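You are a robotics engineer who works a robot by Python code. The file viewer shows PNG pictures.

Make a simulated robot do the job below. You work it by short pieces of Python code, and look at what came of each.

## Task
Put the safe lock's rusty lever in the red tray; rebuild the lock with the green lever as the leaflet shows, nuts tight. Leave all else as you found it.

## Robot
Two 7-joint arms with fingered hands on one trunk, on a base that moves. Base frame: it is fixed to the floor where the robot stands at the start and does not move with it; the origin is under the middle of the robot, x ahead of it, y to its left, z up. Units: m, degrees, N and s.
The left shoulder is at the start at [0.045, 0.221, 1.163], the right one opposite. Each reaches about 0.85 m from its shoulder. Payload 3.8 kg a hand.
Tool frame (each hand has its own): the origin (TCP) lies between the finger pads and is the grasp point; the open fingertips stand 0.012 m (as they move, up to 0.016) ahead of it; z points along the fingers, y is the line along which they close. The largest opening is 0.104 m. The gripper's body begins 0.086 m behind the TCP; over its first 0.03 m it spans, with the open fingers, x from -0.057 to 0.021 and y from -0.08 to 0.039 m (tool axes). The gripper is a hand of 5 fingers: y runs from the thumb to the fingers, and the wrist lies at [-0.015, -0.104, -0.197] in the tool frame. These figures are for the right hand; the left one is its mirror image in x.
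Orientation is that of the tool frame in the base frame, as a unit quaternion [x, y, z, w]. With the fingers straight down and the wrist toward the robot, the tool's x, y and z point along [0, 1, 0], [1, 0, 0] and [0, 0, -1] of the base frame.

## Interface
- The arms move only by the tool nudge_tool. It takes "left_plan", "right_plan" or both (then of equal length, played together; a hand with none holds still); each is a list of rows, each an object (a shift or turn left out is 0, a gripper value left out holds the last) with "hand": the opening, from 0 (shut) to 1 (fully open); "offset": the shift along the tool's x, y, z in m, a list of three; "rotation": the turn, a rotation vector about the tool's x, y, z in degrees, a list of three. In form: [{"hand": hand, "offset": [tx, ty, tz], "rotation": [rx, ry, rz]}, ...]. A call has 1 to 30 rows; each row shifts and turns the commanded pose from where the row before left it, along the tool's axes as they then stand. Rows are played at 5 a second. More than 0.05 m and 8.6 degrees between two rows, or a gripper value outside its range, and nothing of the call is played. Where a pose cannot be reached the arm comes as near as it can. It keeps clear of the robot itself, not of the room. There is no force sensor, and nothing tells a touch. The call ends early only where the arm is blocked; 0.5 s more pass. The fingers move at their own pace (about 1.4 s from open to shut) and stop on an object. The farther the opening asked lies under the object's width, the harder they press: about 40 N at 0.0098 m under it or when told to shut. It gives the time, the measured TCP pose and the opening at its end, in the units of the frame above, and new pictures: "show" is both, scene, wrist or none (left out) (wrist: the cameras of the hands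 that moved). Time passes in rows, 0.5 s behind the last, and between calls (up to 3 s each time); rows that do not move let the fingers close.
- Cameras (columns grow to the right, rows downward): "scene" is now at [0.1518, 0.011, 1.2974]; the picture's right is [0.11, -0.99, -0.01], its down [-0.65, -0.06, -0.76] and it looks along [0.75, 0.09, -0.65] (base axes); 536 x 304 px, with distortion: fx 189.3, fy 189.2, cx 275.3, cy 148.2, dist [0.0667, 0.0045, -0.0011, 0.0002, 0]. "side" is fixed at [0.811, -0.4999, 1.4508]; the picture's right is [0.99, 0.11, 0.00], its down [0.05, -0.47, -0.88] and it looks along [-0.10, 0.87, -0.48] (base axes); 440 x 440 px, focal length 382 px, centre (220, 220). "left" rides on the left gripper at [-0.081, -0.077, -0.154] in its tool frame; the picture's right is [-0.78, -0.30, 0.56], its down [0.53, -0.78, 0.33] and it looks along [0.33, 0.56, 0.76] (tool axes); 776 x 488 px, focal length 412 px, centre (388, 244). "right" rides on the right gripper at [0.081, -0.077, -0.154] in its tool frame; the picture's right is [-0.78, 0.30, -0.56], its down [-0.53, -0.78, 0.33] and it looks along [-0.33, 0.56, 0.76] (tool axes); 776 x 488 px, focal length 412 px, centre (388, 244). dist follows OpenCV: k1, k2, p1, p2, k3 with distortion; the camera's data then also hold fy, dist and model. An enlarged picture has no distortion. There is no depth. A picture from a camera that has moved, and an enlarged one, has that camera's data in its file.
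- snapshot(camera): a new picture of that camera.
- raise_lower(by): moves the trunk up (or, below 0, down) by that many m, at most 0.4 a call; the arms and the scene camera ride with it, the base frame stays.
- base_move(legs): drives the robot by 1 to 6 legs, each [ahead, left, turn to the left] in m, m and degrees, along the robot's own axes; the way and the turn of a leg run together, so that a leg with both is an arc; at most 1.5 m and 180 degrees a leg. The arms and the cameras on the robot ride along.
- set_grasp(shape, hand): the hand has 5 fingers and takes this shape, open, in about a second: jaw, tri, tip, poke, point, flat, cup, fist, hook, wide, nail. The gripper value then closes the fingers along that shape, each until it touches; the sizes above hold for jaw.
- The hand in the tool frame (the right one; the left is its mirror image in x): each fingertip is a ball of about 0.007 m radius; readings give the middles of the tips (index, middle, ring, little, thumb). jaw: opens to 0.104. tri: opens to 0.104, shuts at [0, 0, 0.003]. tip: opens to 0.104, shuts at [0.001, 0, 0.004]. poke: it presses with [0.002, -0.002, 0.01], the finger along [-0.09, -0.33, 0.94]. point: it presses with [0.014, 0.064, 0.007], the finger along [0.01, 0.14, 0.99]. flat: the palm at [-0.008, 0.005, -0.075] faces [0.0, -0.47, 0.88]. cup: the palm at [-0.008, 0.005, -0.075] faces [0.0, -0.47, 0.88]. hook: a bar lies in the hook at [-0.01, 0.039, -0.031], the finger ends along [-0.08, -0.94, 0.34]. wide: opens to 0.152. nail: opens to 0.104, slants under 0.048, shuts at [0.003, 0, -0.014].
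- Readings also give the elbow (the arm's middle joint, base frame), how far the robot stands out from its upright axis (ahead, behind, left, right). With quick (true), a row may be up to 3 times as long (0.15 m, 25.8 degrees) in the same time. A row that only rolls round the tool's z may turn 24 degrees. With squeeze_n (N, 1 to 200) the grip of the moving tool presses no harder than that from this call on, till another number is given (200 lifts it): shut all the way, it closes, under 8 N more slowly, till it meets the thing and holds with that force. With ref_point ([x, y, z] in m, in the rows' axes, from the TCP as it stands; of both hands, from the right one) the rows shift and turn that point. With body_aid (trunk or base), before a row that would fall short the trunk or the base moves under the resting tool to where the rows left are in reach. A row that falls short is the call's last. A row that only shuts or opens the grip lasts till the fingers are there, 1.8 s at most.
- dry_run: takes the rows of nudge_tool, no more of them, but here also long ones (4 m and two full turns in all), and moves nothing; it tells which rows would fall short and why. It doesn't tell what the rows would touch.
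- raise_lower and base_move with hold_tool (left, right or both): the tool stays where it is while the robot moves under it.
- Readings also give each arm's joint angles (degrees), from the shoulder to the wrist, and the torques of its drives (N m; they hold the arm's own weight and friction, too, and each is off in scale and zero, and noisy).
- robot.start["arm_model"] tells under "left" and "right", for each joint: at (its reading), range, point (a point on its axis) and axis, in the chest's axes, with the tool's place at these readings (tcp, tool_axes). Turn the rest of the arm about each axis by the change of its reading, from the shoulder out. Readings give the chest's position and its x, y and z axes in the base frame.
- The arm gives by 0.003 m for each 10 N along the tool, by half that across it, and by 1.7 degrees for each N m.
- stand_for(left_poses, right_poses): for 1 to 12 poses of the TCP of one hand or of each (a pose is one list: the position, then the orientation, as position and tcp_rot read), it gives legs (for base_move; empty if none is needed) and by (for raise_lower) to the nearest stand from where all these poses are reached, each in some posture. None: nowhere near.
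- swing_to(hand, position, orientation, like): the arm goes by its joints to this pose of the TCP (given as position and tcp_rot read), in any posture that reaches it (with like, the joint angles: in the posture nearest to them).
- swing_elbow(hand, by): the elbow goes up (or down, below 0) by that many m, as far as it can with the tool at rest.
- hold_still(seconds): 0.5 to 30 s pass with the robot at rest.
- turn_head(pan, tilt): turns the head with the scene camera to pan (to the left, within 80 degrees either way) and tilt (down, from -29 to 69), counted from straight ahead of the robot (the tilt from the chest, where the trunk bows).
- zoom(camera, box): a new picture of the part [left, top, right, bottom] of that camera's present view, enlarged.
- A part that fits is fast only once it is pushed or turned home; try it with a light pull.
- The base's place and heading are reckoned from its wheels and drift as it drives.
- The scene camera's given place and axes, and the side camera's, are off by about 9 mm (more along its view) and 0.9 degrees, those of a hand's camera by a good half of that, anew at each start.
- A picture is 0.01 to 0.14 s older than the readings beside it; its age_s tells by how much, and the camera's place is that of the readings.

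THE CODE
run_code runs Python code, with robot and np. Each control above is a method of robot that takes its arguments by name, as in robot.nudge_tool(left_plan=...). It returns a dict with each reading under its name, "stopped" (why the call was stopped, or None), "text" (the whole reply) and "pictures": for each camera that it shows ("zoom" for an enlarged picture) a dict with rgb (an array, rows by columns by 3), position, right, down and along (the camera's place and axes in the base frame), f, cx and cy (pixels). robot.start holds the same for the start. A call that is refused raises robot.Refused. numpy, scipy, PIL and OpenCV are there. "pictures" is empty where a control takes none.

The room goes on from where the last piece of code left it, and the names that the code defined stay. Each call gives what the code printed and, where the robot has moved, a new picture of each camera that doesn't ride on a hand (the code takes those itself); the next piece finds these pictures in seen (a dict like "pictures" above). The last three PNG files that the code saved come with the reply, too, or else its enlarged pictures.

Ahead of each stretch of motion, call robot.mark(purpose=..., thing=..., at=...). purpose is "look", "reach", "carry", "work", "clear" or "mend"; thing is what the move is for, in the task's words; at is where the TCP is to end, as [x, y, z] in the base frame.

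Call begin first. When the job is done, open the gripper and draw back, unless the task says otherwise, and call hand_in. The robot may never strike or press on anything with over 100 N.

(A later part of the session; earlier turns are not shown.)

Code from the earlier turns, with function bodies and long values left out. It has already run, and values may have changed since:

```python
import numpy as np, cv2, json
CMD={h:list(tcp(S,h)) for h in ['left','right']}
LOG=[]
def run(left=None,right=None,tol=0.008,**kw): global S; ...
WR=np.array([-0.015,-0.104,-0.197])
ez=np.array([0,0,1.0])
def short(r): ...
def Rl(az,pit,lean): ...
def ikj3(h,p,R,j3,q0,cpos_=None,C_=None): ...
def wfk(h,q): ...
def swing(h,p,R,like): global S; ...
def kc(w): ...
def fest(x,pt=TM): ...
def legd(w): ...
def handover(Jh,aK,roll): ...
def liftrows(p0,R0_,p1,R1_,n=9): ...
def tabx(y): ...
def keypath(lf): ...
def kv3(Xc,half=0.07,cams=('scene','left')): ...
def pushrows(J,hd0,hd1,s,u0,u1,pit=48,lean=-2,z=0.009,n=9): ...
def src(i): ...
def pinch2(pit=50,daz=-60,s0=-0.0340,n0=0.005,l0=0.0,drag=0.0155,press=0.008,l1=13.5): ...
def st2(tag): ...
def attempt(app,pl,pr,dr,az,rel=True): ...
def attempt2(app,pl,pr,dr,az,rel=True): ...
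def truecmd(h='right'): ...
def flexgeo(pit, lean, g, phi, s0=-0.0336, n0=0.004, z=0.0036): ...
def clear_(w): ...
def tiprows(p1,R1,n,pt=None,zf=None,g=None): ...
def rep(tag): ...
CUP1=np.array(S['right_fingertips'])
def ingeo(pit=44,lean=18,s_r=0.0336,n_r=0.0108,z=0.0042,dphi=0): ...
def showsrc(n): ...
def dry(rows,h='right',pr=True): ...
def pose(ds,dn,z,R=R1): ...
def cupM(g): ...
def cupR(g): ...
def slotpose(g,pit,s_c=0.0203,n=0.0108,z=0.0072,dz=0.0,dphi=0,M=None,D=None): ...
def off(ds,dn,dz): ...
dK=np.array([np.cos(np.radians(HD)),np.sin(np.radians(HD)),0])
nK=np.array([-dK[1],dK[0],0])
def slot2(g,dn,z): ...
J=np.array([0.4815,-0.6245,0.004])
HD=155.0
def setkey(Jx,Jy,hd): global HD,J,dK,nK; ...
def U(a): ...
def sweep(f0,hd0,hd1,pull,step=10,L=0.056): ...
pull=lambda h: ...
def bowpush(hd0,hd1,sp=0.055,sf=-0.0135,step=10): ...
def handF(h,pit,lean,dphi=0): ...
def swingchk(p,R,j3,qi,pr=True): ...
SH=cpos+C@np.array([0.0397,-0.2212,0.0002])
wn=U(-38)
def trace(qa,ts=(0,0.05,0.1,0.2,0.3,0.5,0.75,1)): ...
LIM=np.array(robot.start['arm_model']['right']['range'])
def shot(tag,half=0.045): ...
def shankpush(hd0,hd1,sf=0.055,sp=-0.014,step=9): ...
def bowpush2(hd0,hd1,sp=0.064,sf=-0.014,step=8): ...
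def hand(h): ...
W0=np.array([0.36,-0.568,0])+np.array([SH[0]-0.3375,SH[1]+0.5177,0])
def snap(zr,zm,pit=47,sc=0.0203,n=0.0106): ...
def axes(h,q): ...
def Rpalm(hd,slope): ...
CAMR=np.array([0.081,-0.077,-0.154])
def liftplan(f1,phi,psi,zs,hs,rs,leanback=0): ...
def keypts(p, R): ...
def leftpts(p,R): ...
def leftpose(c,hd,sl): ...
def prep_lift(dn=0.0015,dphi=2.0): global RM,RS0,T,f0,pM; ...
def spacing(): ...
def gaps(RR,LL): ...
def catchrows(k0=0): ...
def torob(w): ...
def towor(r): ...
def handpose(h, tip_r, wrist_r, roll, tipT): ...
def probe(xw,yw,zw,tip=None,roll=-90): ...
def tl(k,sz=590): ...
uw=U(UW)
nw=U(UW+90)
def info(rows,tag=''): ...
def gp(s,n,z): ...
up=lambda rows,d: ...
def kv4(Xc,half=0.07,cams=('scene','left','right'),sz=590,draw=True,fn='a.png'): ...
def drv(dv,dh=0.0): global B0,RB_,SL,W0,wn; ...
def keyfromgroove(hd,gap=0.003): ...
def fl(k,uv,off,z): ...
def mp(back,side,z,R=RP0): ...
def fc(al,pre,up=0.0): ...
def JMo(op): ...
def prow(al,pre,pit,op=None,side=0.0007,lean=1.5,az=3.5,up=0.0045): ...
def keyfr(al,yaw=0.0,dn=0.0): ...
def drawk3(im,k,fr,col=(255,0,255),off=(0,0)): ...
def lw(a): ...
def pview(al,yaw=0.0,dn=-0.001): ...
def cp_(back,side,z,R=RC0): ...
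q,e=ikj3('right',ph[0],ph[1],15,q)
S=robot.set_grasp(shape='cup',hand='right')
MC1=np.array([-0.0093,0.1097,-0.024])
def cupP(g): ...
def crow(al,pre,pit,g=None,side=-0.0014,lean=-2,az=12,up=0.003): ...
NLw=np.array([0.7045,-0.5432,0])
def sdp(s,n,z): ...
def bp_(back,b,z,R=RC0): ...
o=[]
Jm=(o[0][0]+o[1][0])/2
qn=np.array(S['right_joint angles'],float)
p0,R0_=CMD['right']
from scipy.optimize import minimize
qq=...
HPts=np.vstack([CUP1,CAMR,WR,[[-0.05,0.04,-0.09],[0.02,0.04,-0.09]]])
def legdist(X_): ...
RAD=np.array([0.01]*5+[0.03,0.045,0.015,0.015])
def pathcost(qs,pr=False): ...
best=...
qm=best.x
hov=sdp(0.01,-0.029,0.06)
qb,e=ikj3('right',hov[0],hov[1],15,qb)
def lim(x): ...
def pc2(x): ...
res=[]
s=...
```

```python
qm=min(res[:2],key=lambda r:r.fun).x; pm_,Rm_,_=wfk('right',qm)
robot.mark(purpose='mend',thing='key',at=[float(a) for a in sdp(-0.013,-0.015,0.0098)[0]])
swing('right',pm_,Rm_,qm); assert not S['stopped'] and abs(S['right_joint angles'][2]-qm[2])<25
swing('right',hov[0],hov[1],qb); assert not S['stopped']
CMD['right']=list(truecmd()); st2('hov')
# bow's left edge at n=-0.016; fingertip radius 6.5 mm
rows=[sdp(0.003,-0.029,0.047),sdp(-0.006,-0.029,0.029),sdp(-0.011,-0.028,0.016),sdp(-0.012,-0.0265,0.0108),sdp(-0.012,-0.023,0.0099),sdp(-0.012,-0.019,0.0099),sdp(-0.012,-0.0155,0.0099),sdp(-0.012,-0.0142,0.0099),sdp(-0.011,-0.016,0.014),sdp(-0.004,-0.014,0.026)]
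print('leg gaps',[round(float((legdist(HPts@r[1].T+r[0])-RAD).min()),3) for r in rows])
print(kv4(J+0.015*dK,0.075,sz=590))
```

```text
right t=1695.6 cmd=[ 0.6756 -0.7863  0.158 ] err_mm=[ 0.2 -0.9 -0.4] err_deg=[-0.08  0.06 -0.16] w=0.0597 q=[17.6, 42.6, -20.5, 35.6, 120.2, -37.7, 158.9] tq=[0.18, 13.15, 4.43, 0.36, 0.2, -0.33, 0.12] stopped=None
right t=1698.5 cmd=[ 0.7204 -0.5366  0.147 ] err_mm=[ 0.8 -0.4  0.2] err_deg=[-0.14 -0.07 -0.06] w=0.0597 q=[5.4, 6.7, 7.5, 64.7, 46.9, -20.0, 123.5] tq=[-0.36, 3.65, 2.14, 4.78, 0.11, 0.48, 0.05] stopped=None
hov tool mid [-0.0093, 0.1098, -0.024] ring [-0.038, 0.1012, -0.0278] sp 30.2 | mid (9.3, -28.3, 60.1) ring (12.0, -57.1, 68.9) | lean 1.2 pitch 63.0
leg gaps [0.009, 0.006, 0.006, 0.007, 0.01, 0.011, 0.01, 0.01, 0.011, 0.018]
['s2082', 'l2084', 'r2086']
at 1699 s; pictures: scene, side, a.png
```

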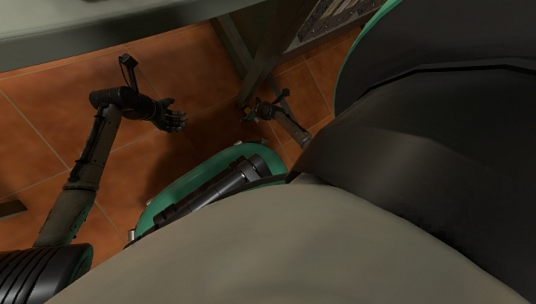

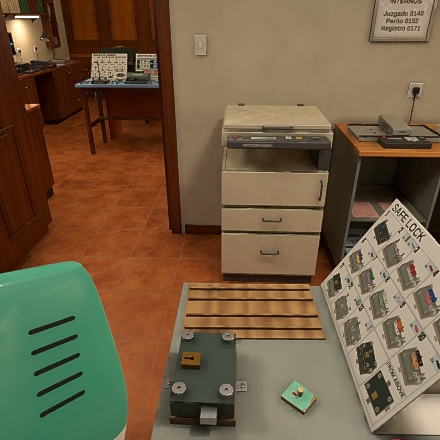

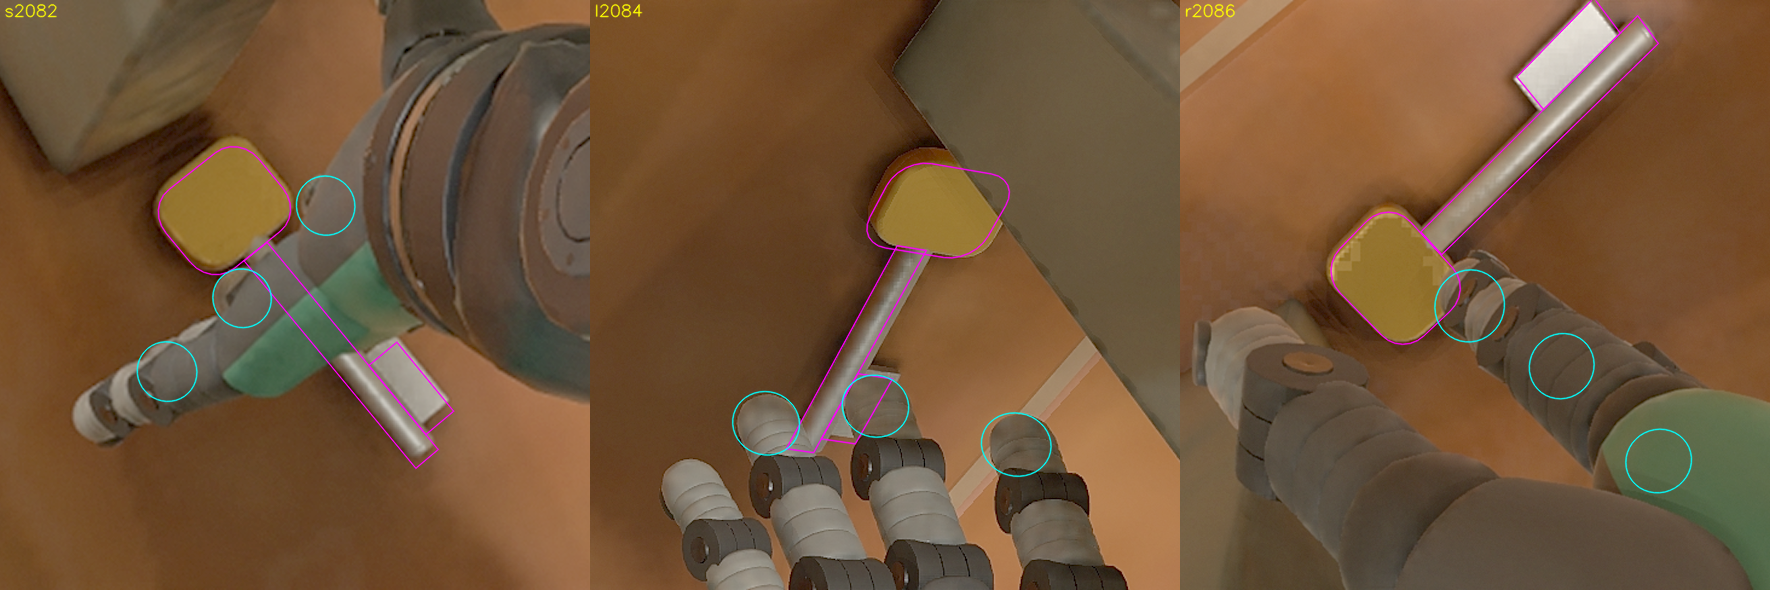

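```python
setkey(0.6683,-0.5793,193.7); RSd=Rl(18,64,-1)
rows=[sdp(0.004,-0.028,0.047),sdp(-0.005,-0.028,0.029),sdp(-0.010,-0.0275,0.016),sdp(-0.011,-0.026,0.011),sdp(-0.011,-0.0225,0.0101),sdp(-0.011,-0.0185,0.0101),sdp(-0.011,-0.0155,0.0101),sdp(-0.011,-0.0143,0.0101),sdp(-0.010,-0.016,0.014),sdp(-0.003,-0.014,0.025)]
print('leg gaps',[round(float((legdist(HPts@r[1].T+r[0])-RAD).min()),3) for r in rows])
piv=J+0.058*dK; hd1=HD-6.2; tipE=piv+0.0105*U(hd1); RC0=Rl(18,47,2)
sv=CMD['right']; CMD['right']=[rows[-1][0],rows[-1][1]]; e=bp_(0.008,0.0135,0.022,RC0); r4=tiprows(e[0],e[1],5,pt=MC1); CMD['right']=sv
rows+=r4; qq=np.array(S['right_joint angles'],float)
for r in rows[3::3]+rows[-1:]: qq,_=ikj3('right',r[0],r[1],12,qq); print(qq.round(),round(float(np.linalg.norm(r[0]+r[1]@WR-SH)),4))
sh_=short(dry(rows,pr=False)); assert sh_=='OK',sh_
robot.mark(purpose='mend',thing='key',at=[float(a) for a in rows[-1][0]])
run(right=rows); setkey(*(piv-0.058*U(hd1))[:2],hd1); st2('shift'); print(J)
print(kv4(J+0.015*dK,0.075,sz=880))
```

```text
leg gaps [0.015, 0.011, 0.01, 0.011, 0.013, 0.012, 0.011, 0.011, 0.013, 0.019]
[ 23.   6.  12.  34.  83. -18.  81.] 0.6107
[ 25.   8.  12.  31.  87. -18.  77.] 0.6136
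[ 18.   7.  12.  44.  73. -19.  94.] 0.5983
[ 16.   7.  12.  46.  41. -22. 124.] 0.5941
[ 17.   7.  12.  45.  28. -25. 136.] 0.5961
right t=1702.1 cmd=[ 0.6844 -0.5865  0.0861] err_mm=[ 0.3 -1.4 -0.1] err_deg=[-0.1  -0.03  0.07] w=0.0597 q=[15.8, 12.4, 1.1, 45.7, 30.6, -23.2, 145.0] tq=[0.86, 4.6, 2.84, 3.33, -0.2, 0.15, 0.07] stopped=None
shift tool mid [-0.0093, 0.1098, -0.024] ring [-0.038, 0.1012, -0.0278] sp 30.2 | mid (77.3, 14.5, 21.8) ring (79.6, -14.6, 29.6) | lean 2.1 pitch 47.0
[ 0.6695 -0.5855  0.004 ]
['s2088', 'l2090', 'r2092']
at 1702 s; pictures: scene, side, a.png
```

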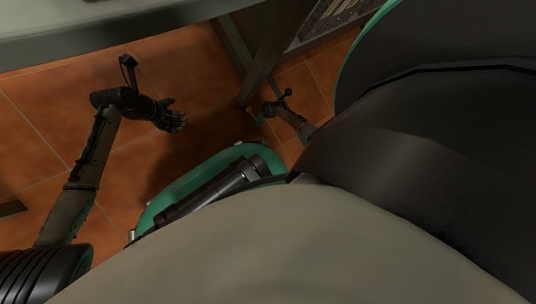

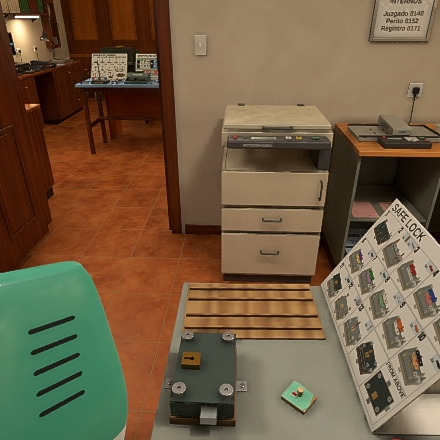

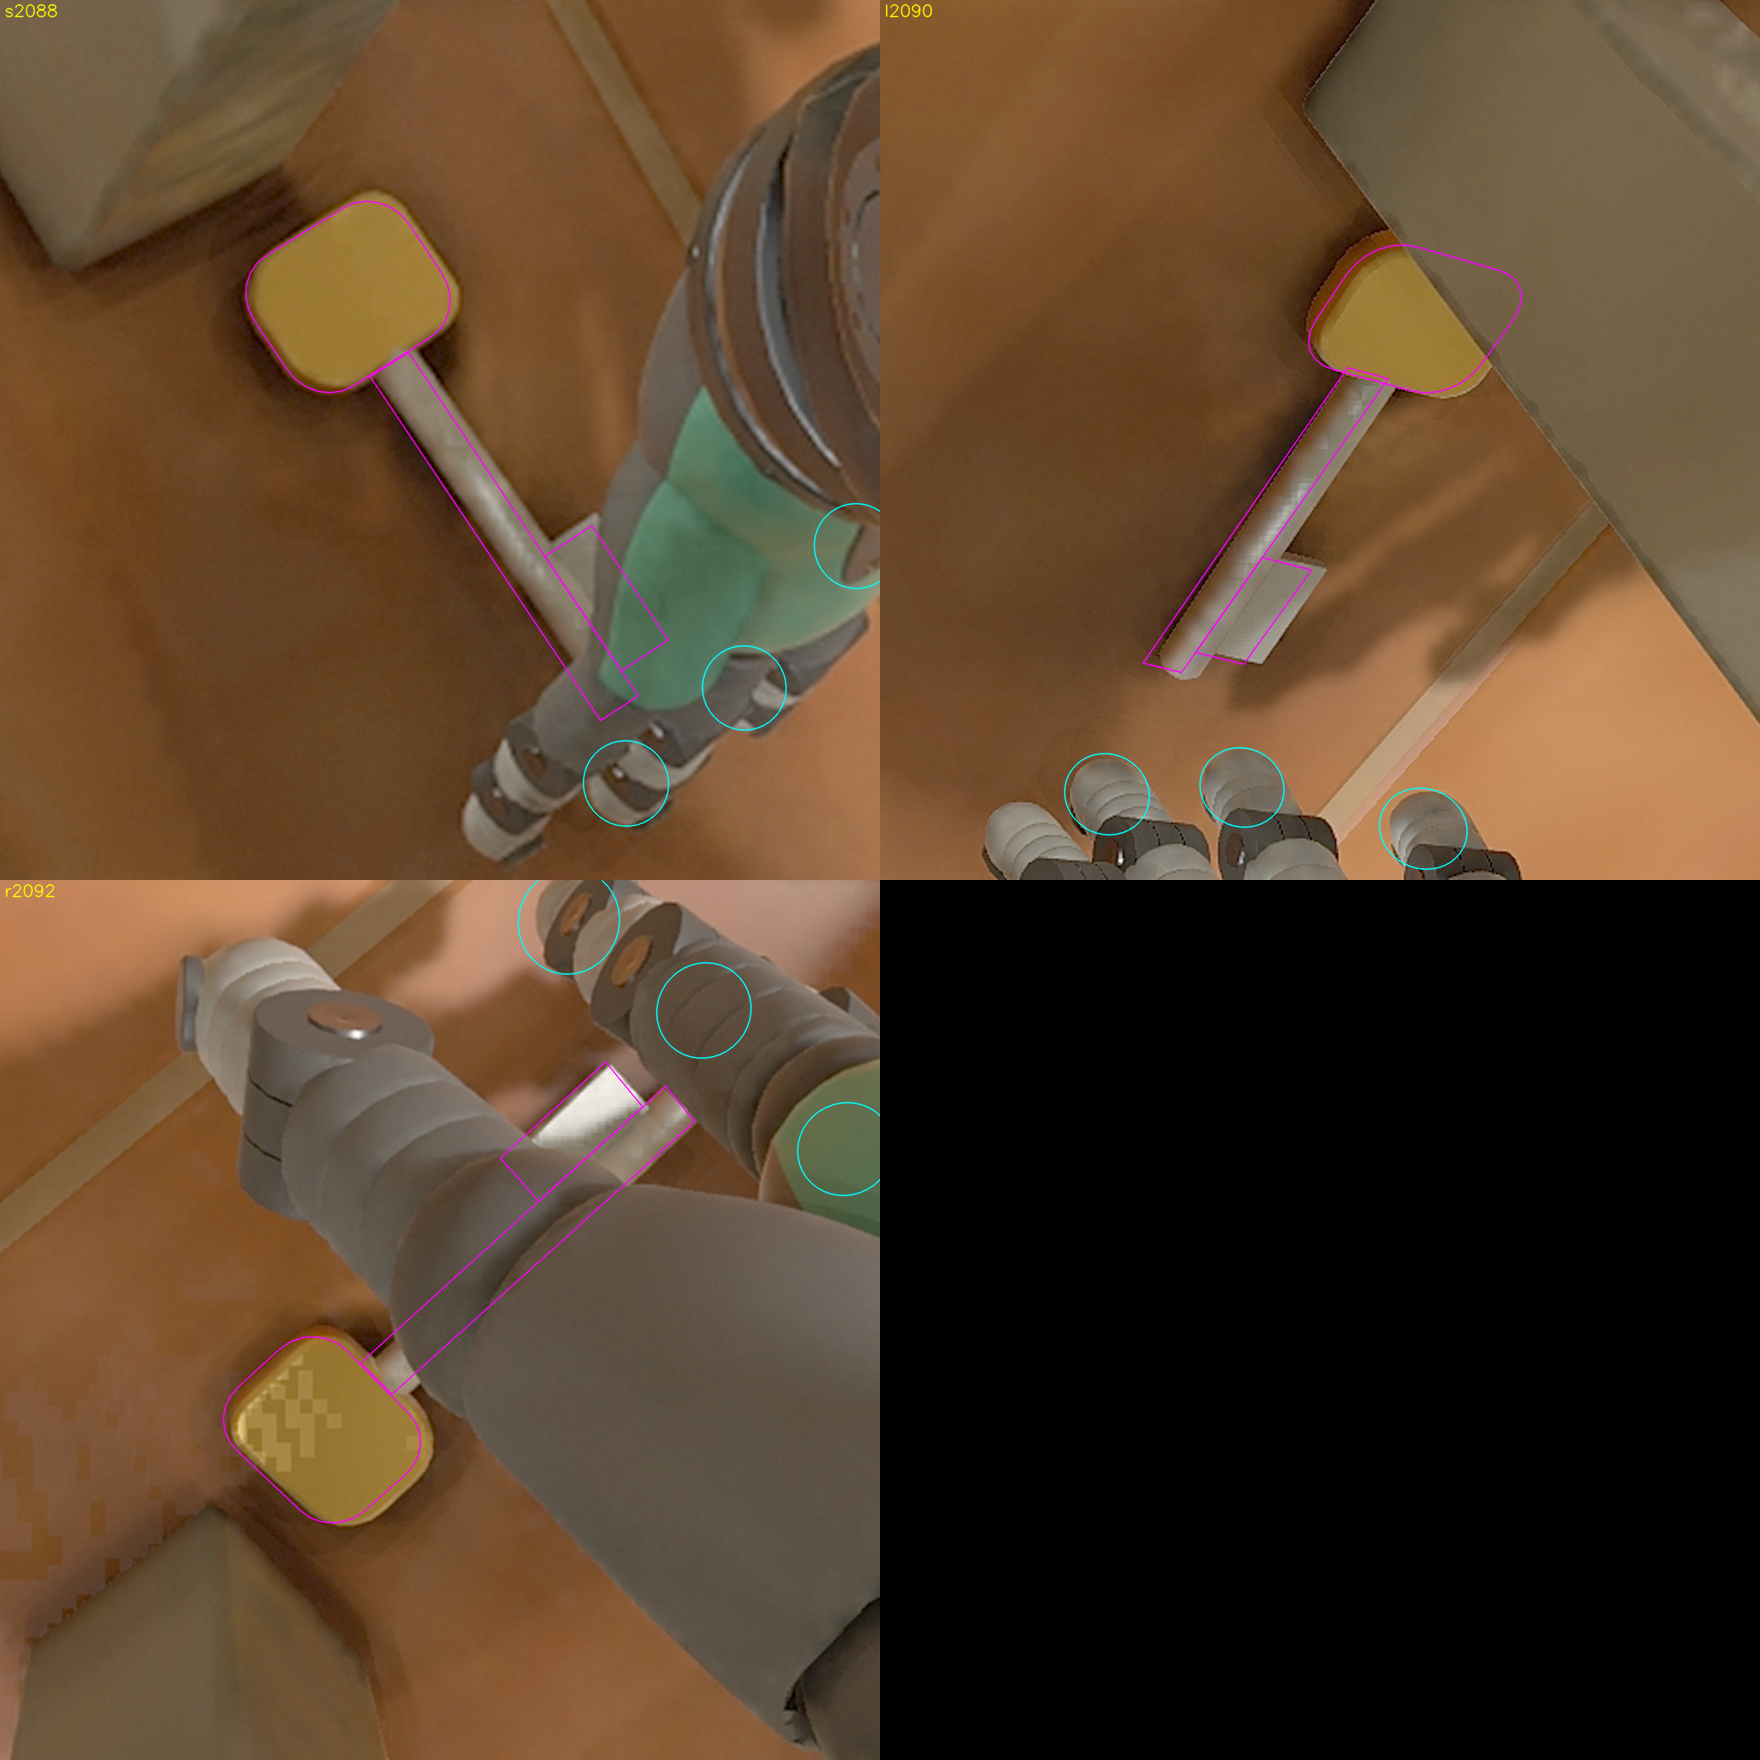

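```python
ks=kv4(J+0.02*dK,0.08,sz=880)
print(S['text'][:1500])
```

```text
time: 1702.1
left_position: [0.7075, -0.3242, 0.252]
left_tcp_rot: [0.185, 0.824, -0.523, -0.12]
left_gripper_width: 0.0398
left_shape: hook
left_fingertips: [[-0.0077, 0.0328, -0.0176], [0.0103, 0.0373, -0.0104], [0.0281, 0.0313, -0.0153], [0.0464, 0.0212, -0.0304], [-0.0501, 0.0493, -0.0418]]
left_joint angles: [39.3, 1.8, -43.0, 62.0, 38.1, -67.1, 84.9]
left_joint torques: [7.84, -2.82, 1.4, 6.12, 0.45, 0.06, 0.14]
left_elbow: [0.5025, -0.0433, 0.584]
right_position: [0.6847, -0.5879, 0.086]
right_tcp_rot: [0.747, -0.533, 0.248, -0.313]
right_gripper_width: 0.0597
right_shape: cup
right_fingertips: [[0.0186, 0.099, -0.0283], [-0.0093, 0.1098, -0.024], [-0.038, 0.1012, -0.0278], [-0.0641, 0.0748, -0.0368], [0.054, 0.0399, -0.0343]]
right_joint angles: [15.8, 12.4, 1.1, 45.7, 30.6, -23.2, 145.0]
right_joint torques: [0.86, 4.6, 2.84, 3.33, -0.2, 0.15, 0.07]
right_elbow: [0.4555, -0.5509, 0.5869]
right joints allow a turn about the tool's z of: [40.0, -20.0]
trunk travel left (down, up): [-0.001, 0.456]
robot x, y, heading: [0.3126, -0.2828, 7.6]
stands out: [0.501, 0.392, 0.354, 0.427]
chest position: [0.4305, -0.267, 0.891]
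chest axes: [[0.852, 0.1117, -0.5116], [-0.1299, 0.9915, 0.0001], [0.5072, 0.0664, 0.8592]]
head pan, tilt: [-40.1, 61.9]
at 1702 s; pictures: a.png
```

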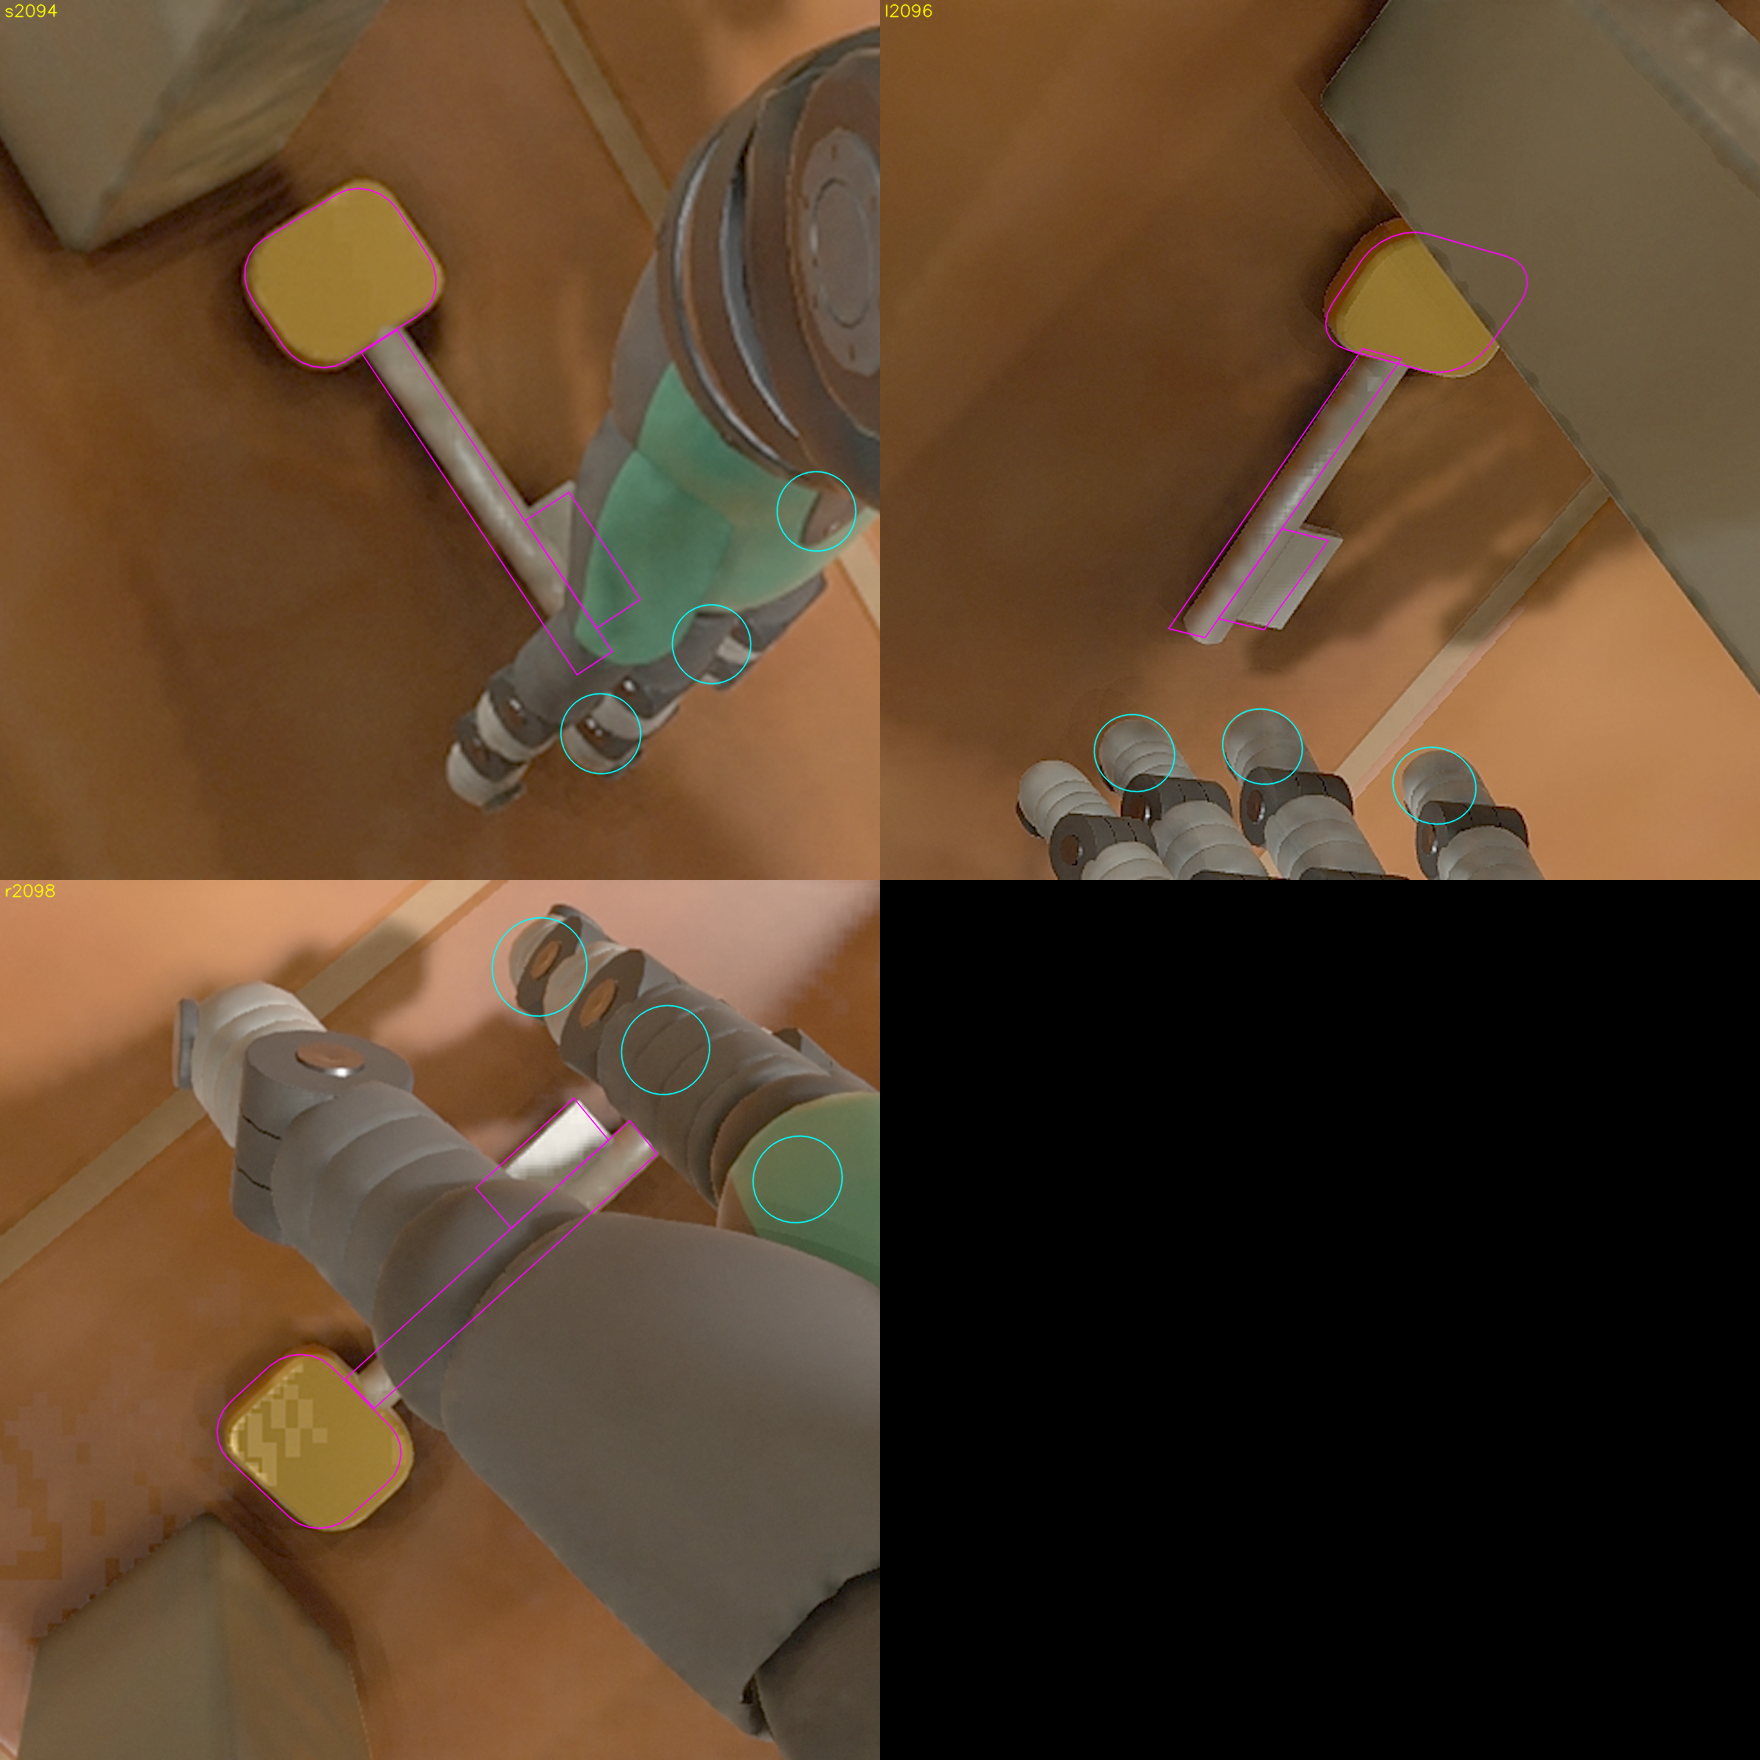

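```python
import sys
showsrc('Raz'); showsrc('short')
setkey(0.6696,-0.5865,188.0)
def wp(x,R=RC0): return (np.array(x)-R@MC1,R,None)
def kp(s,n,z): x=J+s*dK+n*nK; x[2]=z; return x
seat0=kp(0.0699,0.0105,0.0068)
WPK=np.array([0.7068,-0.5805,0.0]); ALK=0.0955
seat1=WPK-uw*0.0954-nw*0.0102; seat1[2]=0.0068
print(seat0,seat1,seat1-seat0)
rows=[wp(kp(0.0765,0.0135,0.014)),wp(kp(0.0755,0.0125,0.0088)),wp(kp(0.074,0.0115,0.0072)),wp(kp(0.072,0.0105,0.0069))]
sh_=short(dry(rows,pr=False)); assert sh_=='OK',sh_
robot.mark(purpose='mend',thing='key',at=[float(a) for a in wp(seat1)[0]])
run(right=rows); T=st2('down'); print(kc(T[1]))
err=T[1]-(CMD['right'][0]+CMD['right'][1]@MC1); print('err',np.round(err*1000,1), fest(LOG[-1],MC1)[1])
print(kv4(J+0.03*dK,0.06,sz=880))
```

```text
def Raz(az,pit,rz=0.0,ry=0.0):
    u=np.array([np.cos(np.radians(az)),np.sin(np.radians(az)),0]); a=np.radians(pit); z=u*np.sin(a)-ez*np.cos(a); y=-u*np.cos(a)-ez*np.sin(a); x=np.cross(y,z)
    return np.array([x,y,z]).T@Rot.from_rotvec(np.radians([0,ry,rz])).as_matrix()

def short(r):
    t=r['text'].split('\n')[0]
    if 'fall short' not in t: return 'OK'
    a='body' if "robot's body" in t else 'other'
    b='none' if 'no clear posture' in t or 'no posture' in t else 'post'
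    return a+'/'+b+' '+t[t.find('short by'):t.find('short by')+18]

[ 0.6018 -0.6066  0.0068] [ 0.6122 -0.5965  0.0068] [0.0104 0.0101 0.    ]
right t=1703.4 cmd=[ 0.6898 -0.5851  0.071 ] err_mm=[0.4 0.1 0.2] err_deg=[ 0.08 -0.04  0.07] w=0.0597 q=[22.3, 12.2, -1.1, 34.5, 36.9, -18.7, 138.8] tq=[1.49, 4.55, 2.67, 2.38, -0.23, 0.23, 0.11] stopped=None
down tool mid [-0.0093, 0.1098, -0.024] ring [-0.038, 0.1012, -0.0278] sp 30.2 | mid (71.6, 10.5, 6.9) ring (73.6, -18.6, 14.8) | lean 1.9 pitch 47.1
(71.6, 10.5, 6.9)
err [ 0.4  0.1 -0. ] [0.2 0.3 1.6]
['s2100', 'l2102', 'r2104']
at 1703 s; pictures: scene, side, a.png
```

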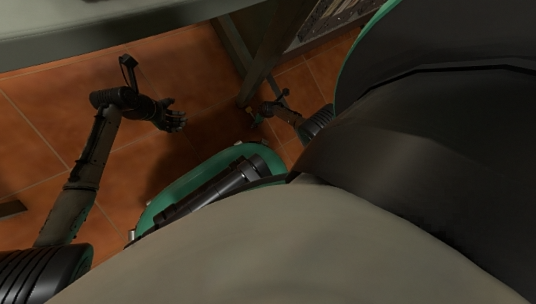

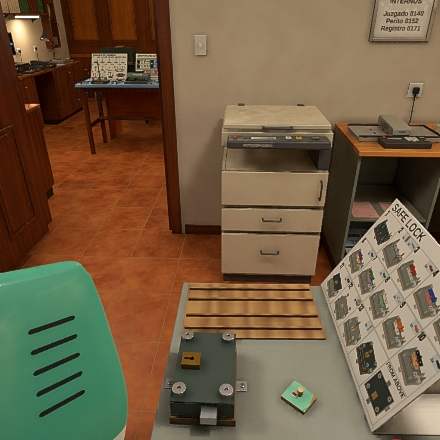

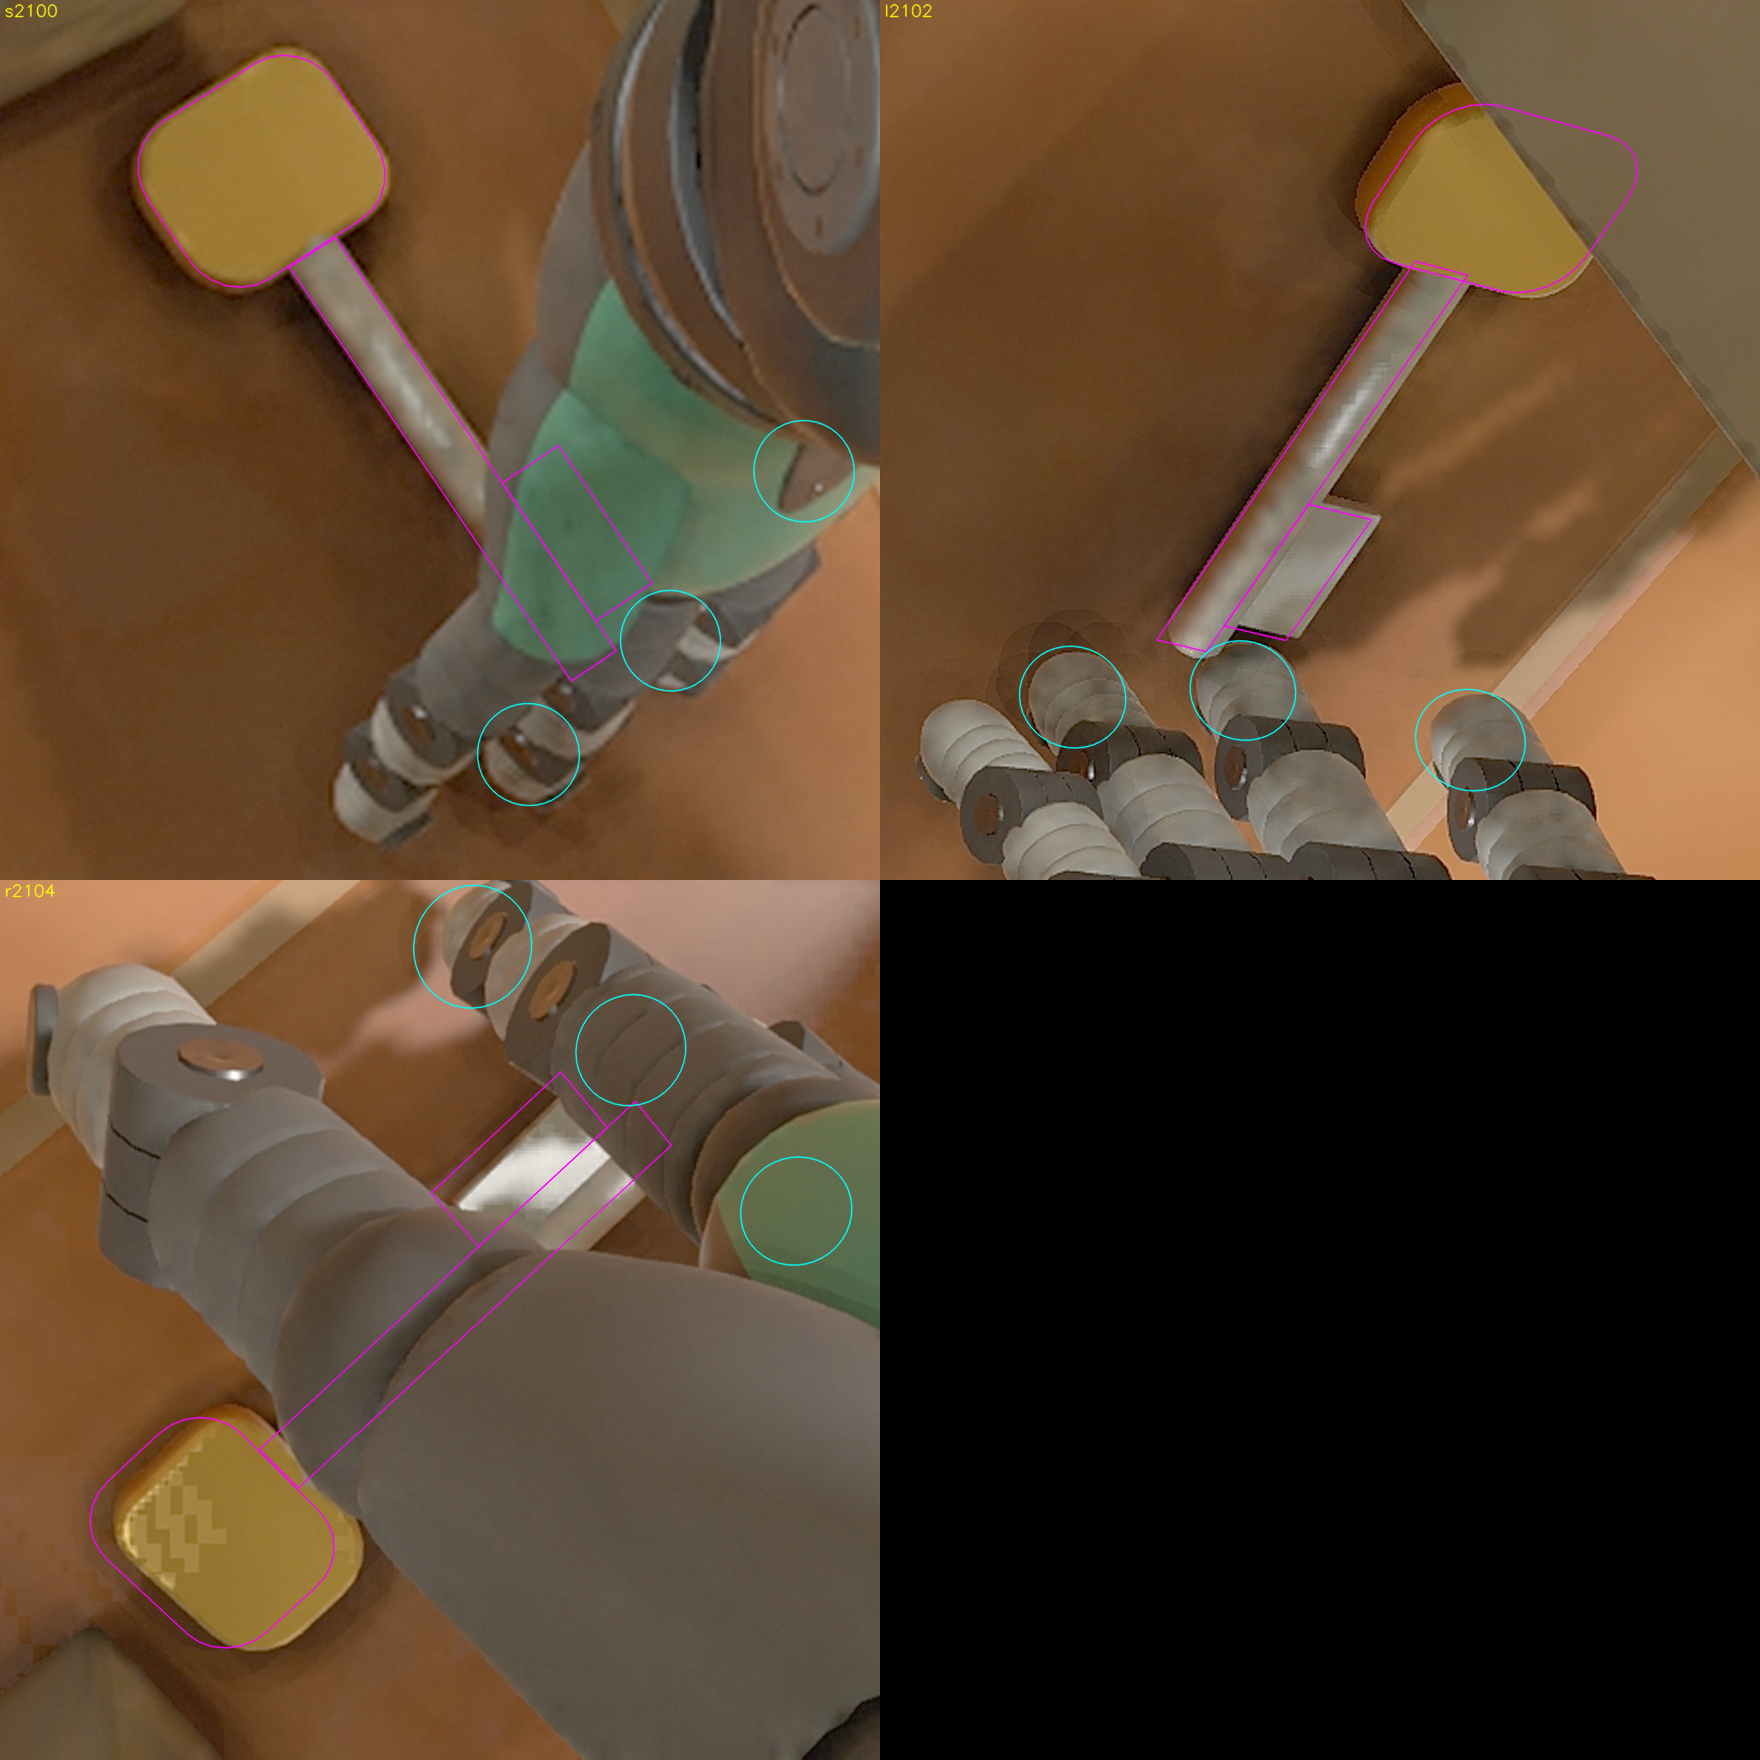

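```python
def o3(x,y,z=0.0): return np.array([x,y,z])/1000
pts=[seat0+o3(0.6,0.3),seat0+o3(3,3.5),seat0+o3(5.5,7),seat0+o3(8.5,9.3),seat1+o3(1,0),seat1+o3(3,0,-0.1),seat1+o3(4.8,0.2,-0.1)]
rows=[wp(x) for x in pts]
sh_=short(dry(rows,pr=False)); assert sh_=='OK',sh_
run(right=rows); T=st2('push'); 
err=T[1]-(CMD['right'][0]+CMD['right'][1]@MC1); print('tip',np.round(T[1],4),'err',np.round(err*1000,1), fest(LOG[-1],MC1)[1])
pview(0,0,0)
```

```text
right t=1705.2 cmd=[ 0.707  -0.5745  0.0708] err_mm=[-2.7 -1.  -0.1] err_deg=[-0.18  0.91  0.09] w=0.06 q=[25.6, 11.1, -0.5, 31.7, 32.6, -19.7, 141.4] tq=[4.45, 4.03, 2.7, 5.21, -0.09, 1.34, 0.07] stopped=None
push tool mid [-0.0099, 0.1105, -0.0237] ring [-0.038, 0.1012, -0.0278] sp 29.9 | mid (57.7, 2.7, 7.3) ring (59.3, -25.9, 15.9) | lean 1.9 pitch 46.1
tip [ 0.6128 -0.5972  0.0073] err [-4.2 -0.9  0.6] [-4.1 -0.1  5.1]
tips [[0.0186, 0.099, -0.0283], [-0.0099, 0.1105, -0.0237], [-0.038, 0.1012, -0.0278], [-0.0641, 0.0748, -0.0368], [0.054, 0.0399, -0.0343]] 
middle rel. end: axial 0.9 bit-side 11.0 up 3.3 F [-4.1 -0.1  5.1] ['s2106', 'l2108', 'r2110']
at 1705 s; pictures: scene, side, a.png
```

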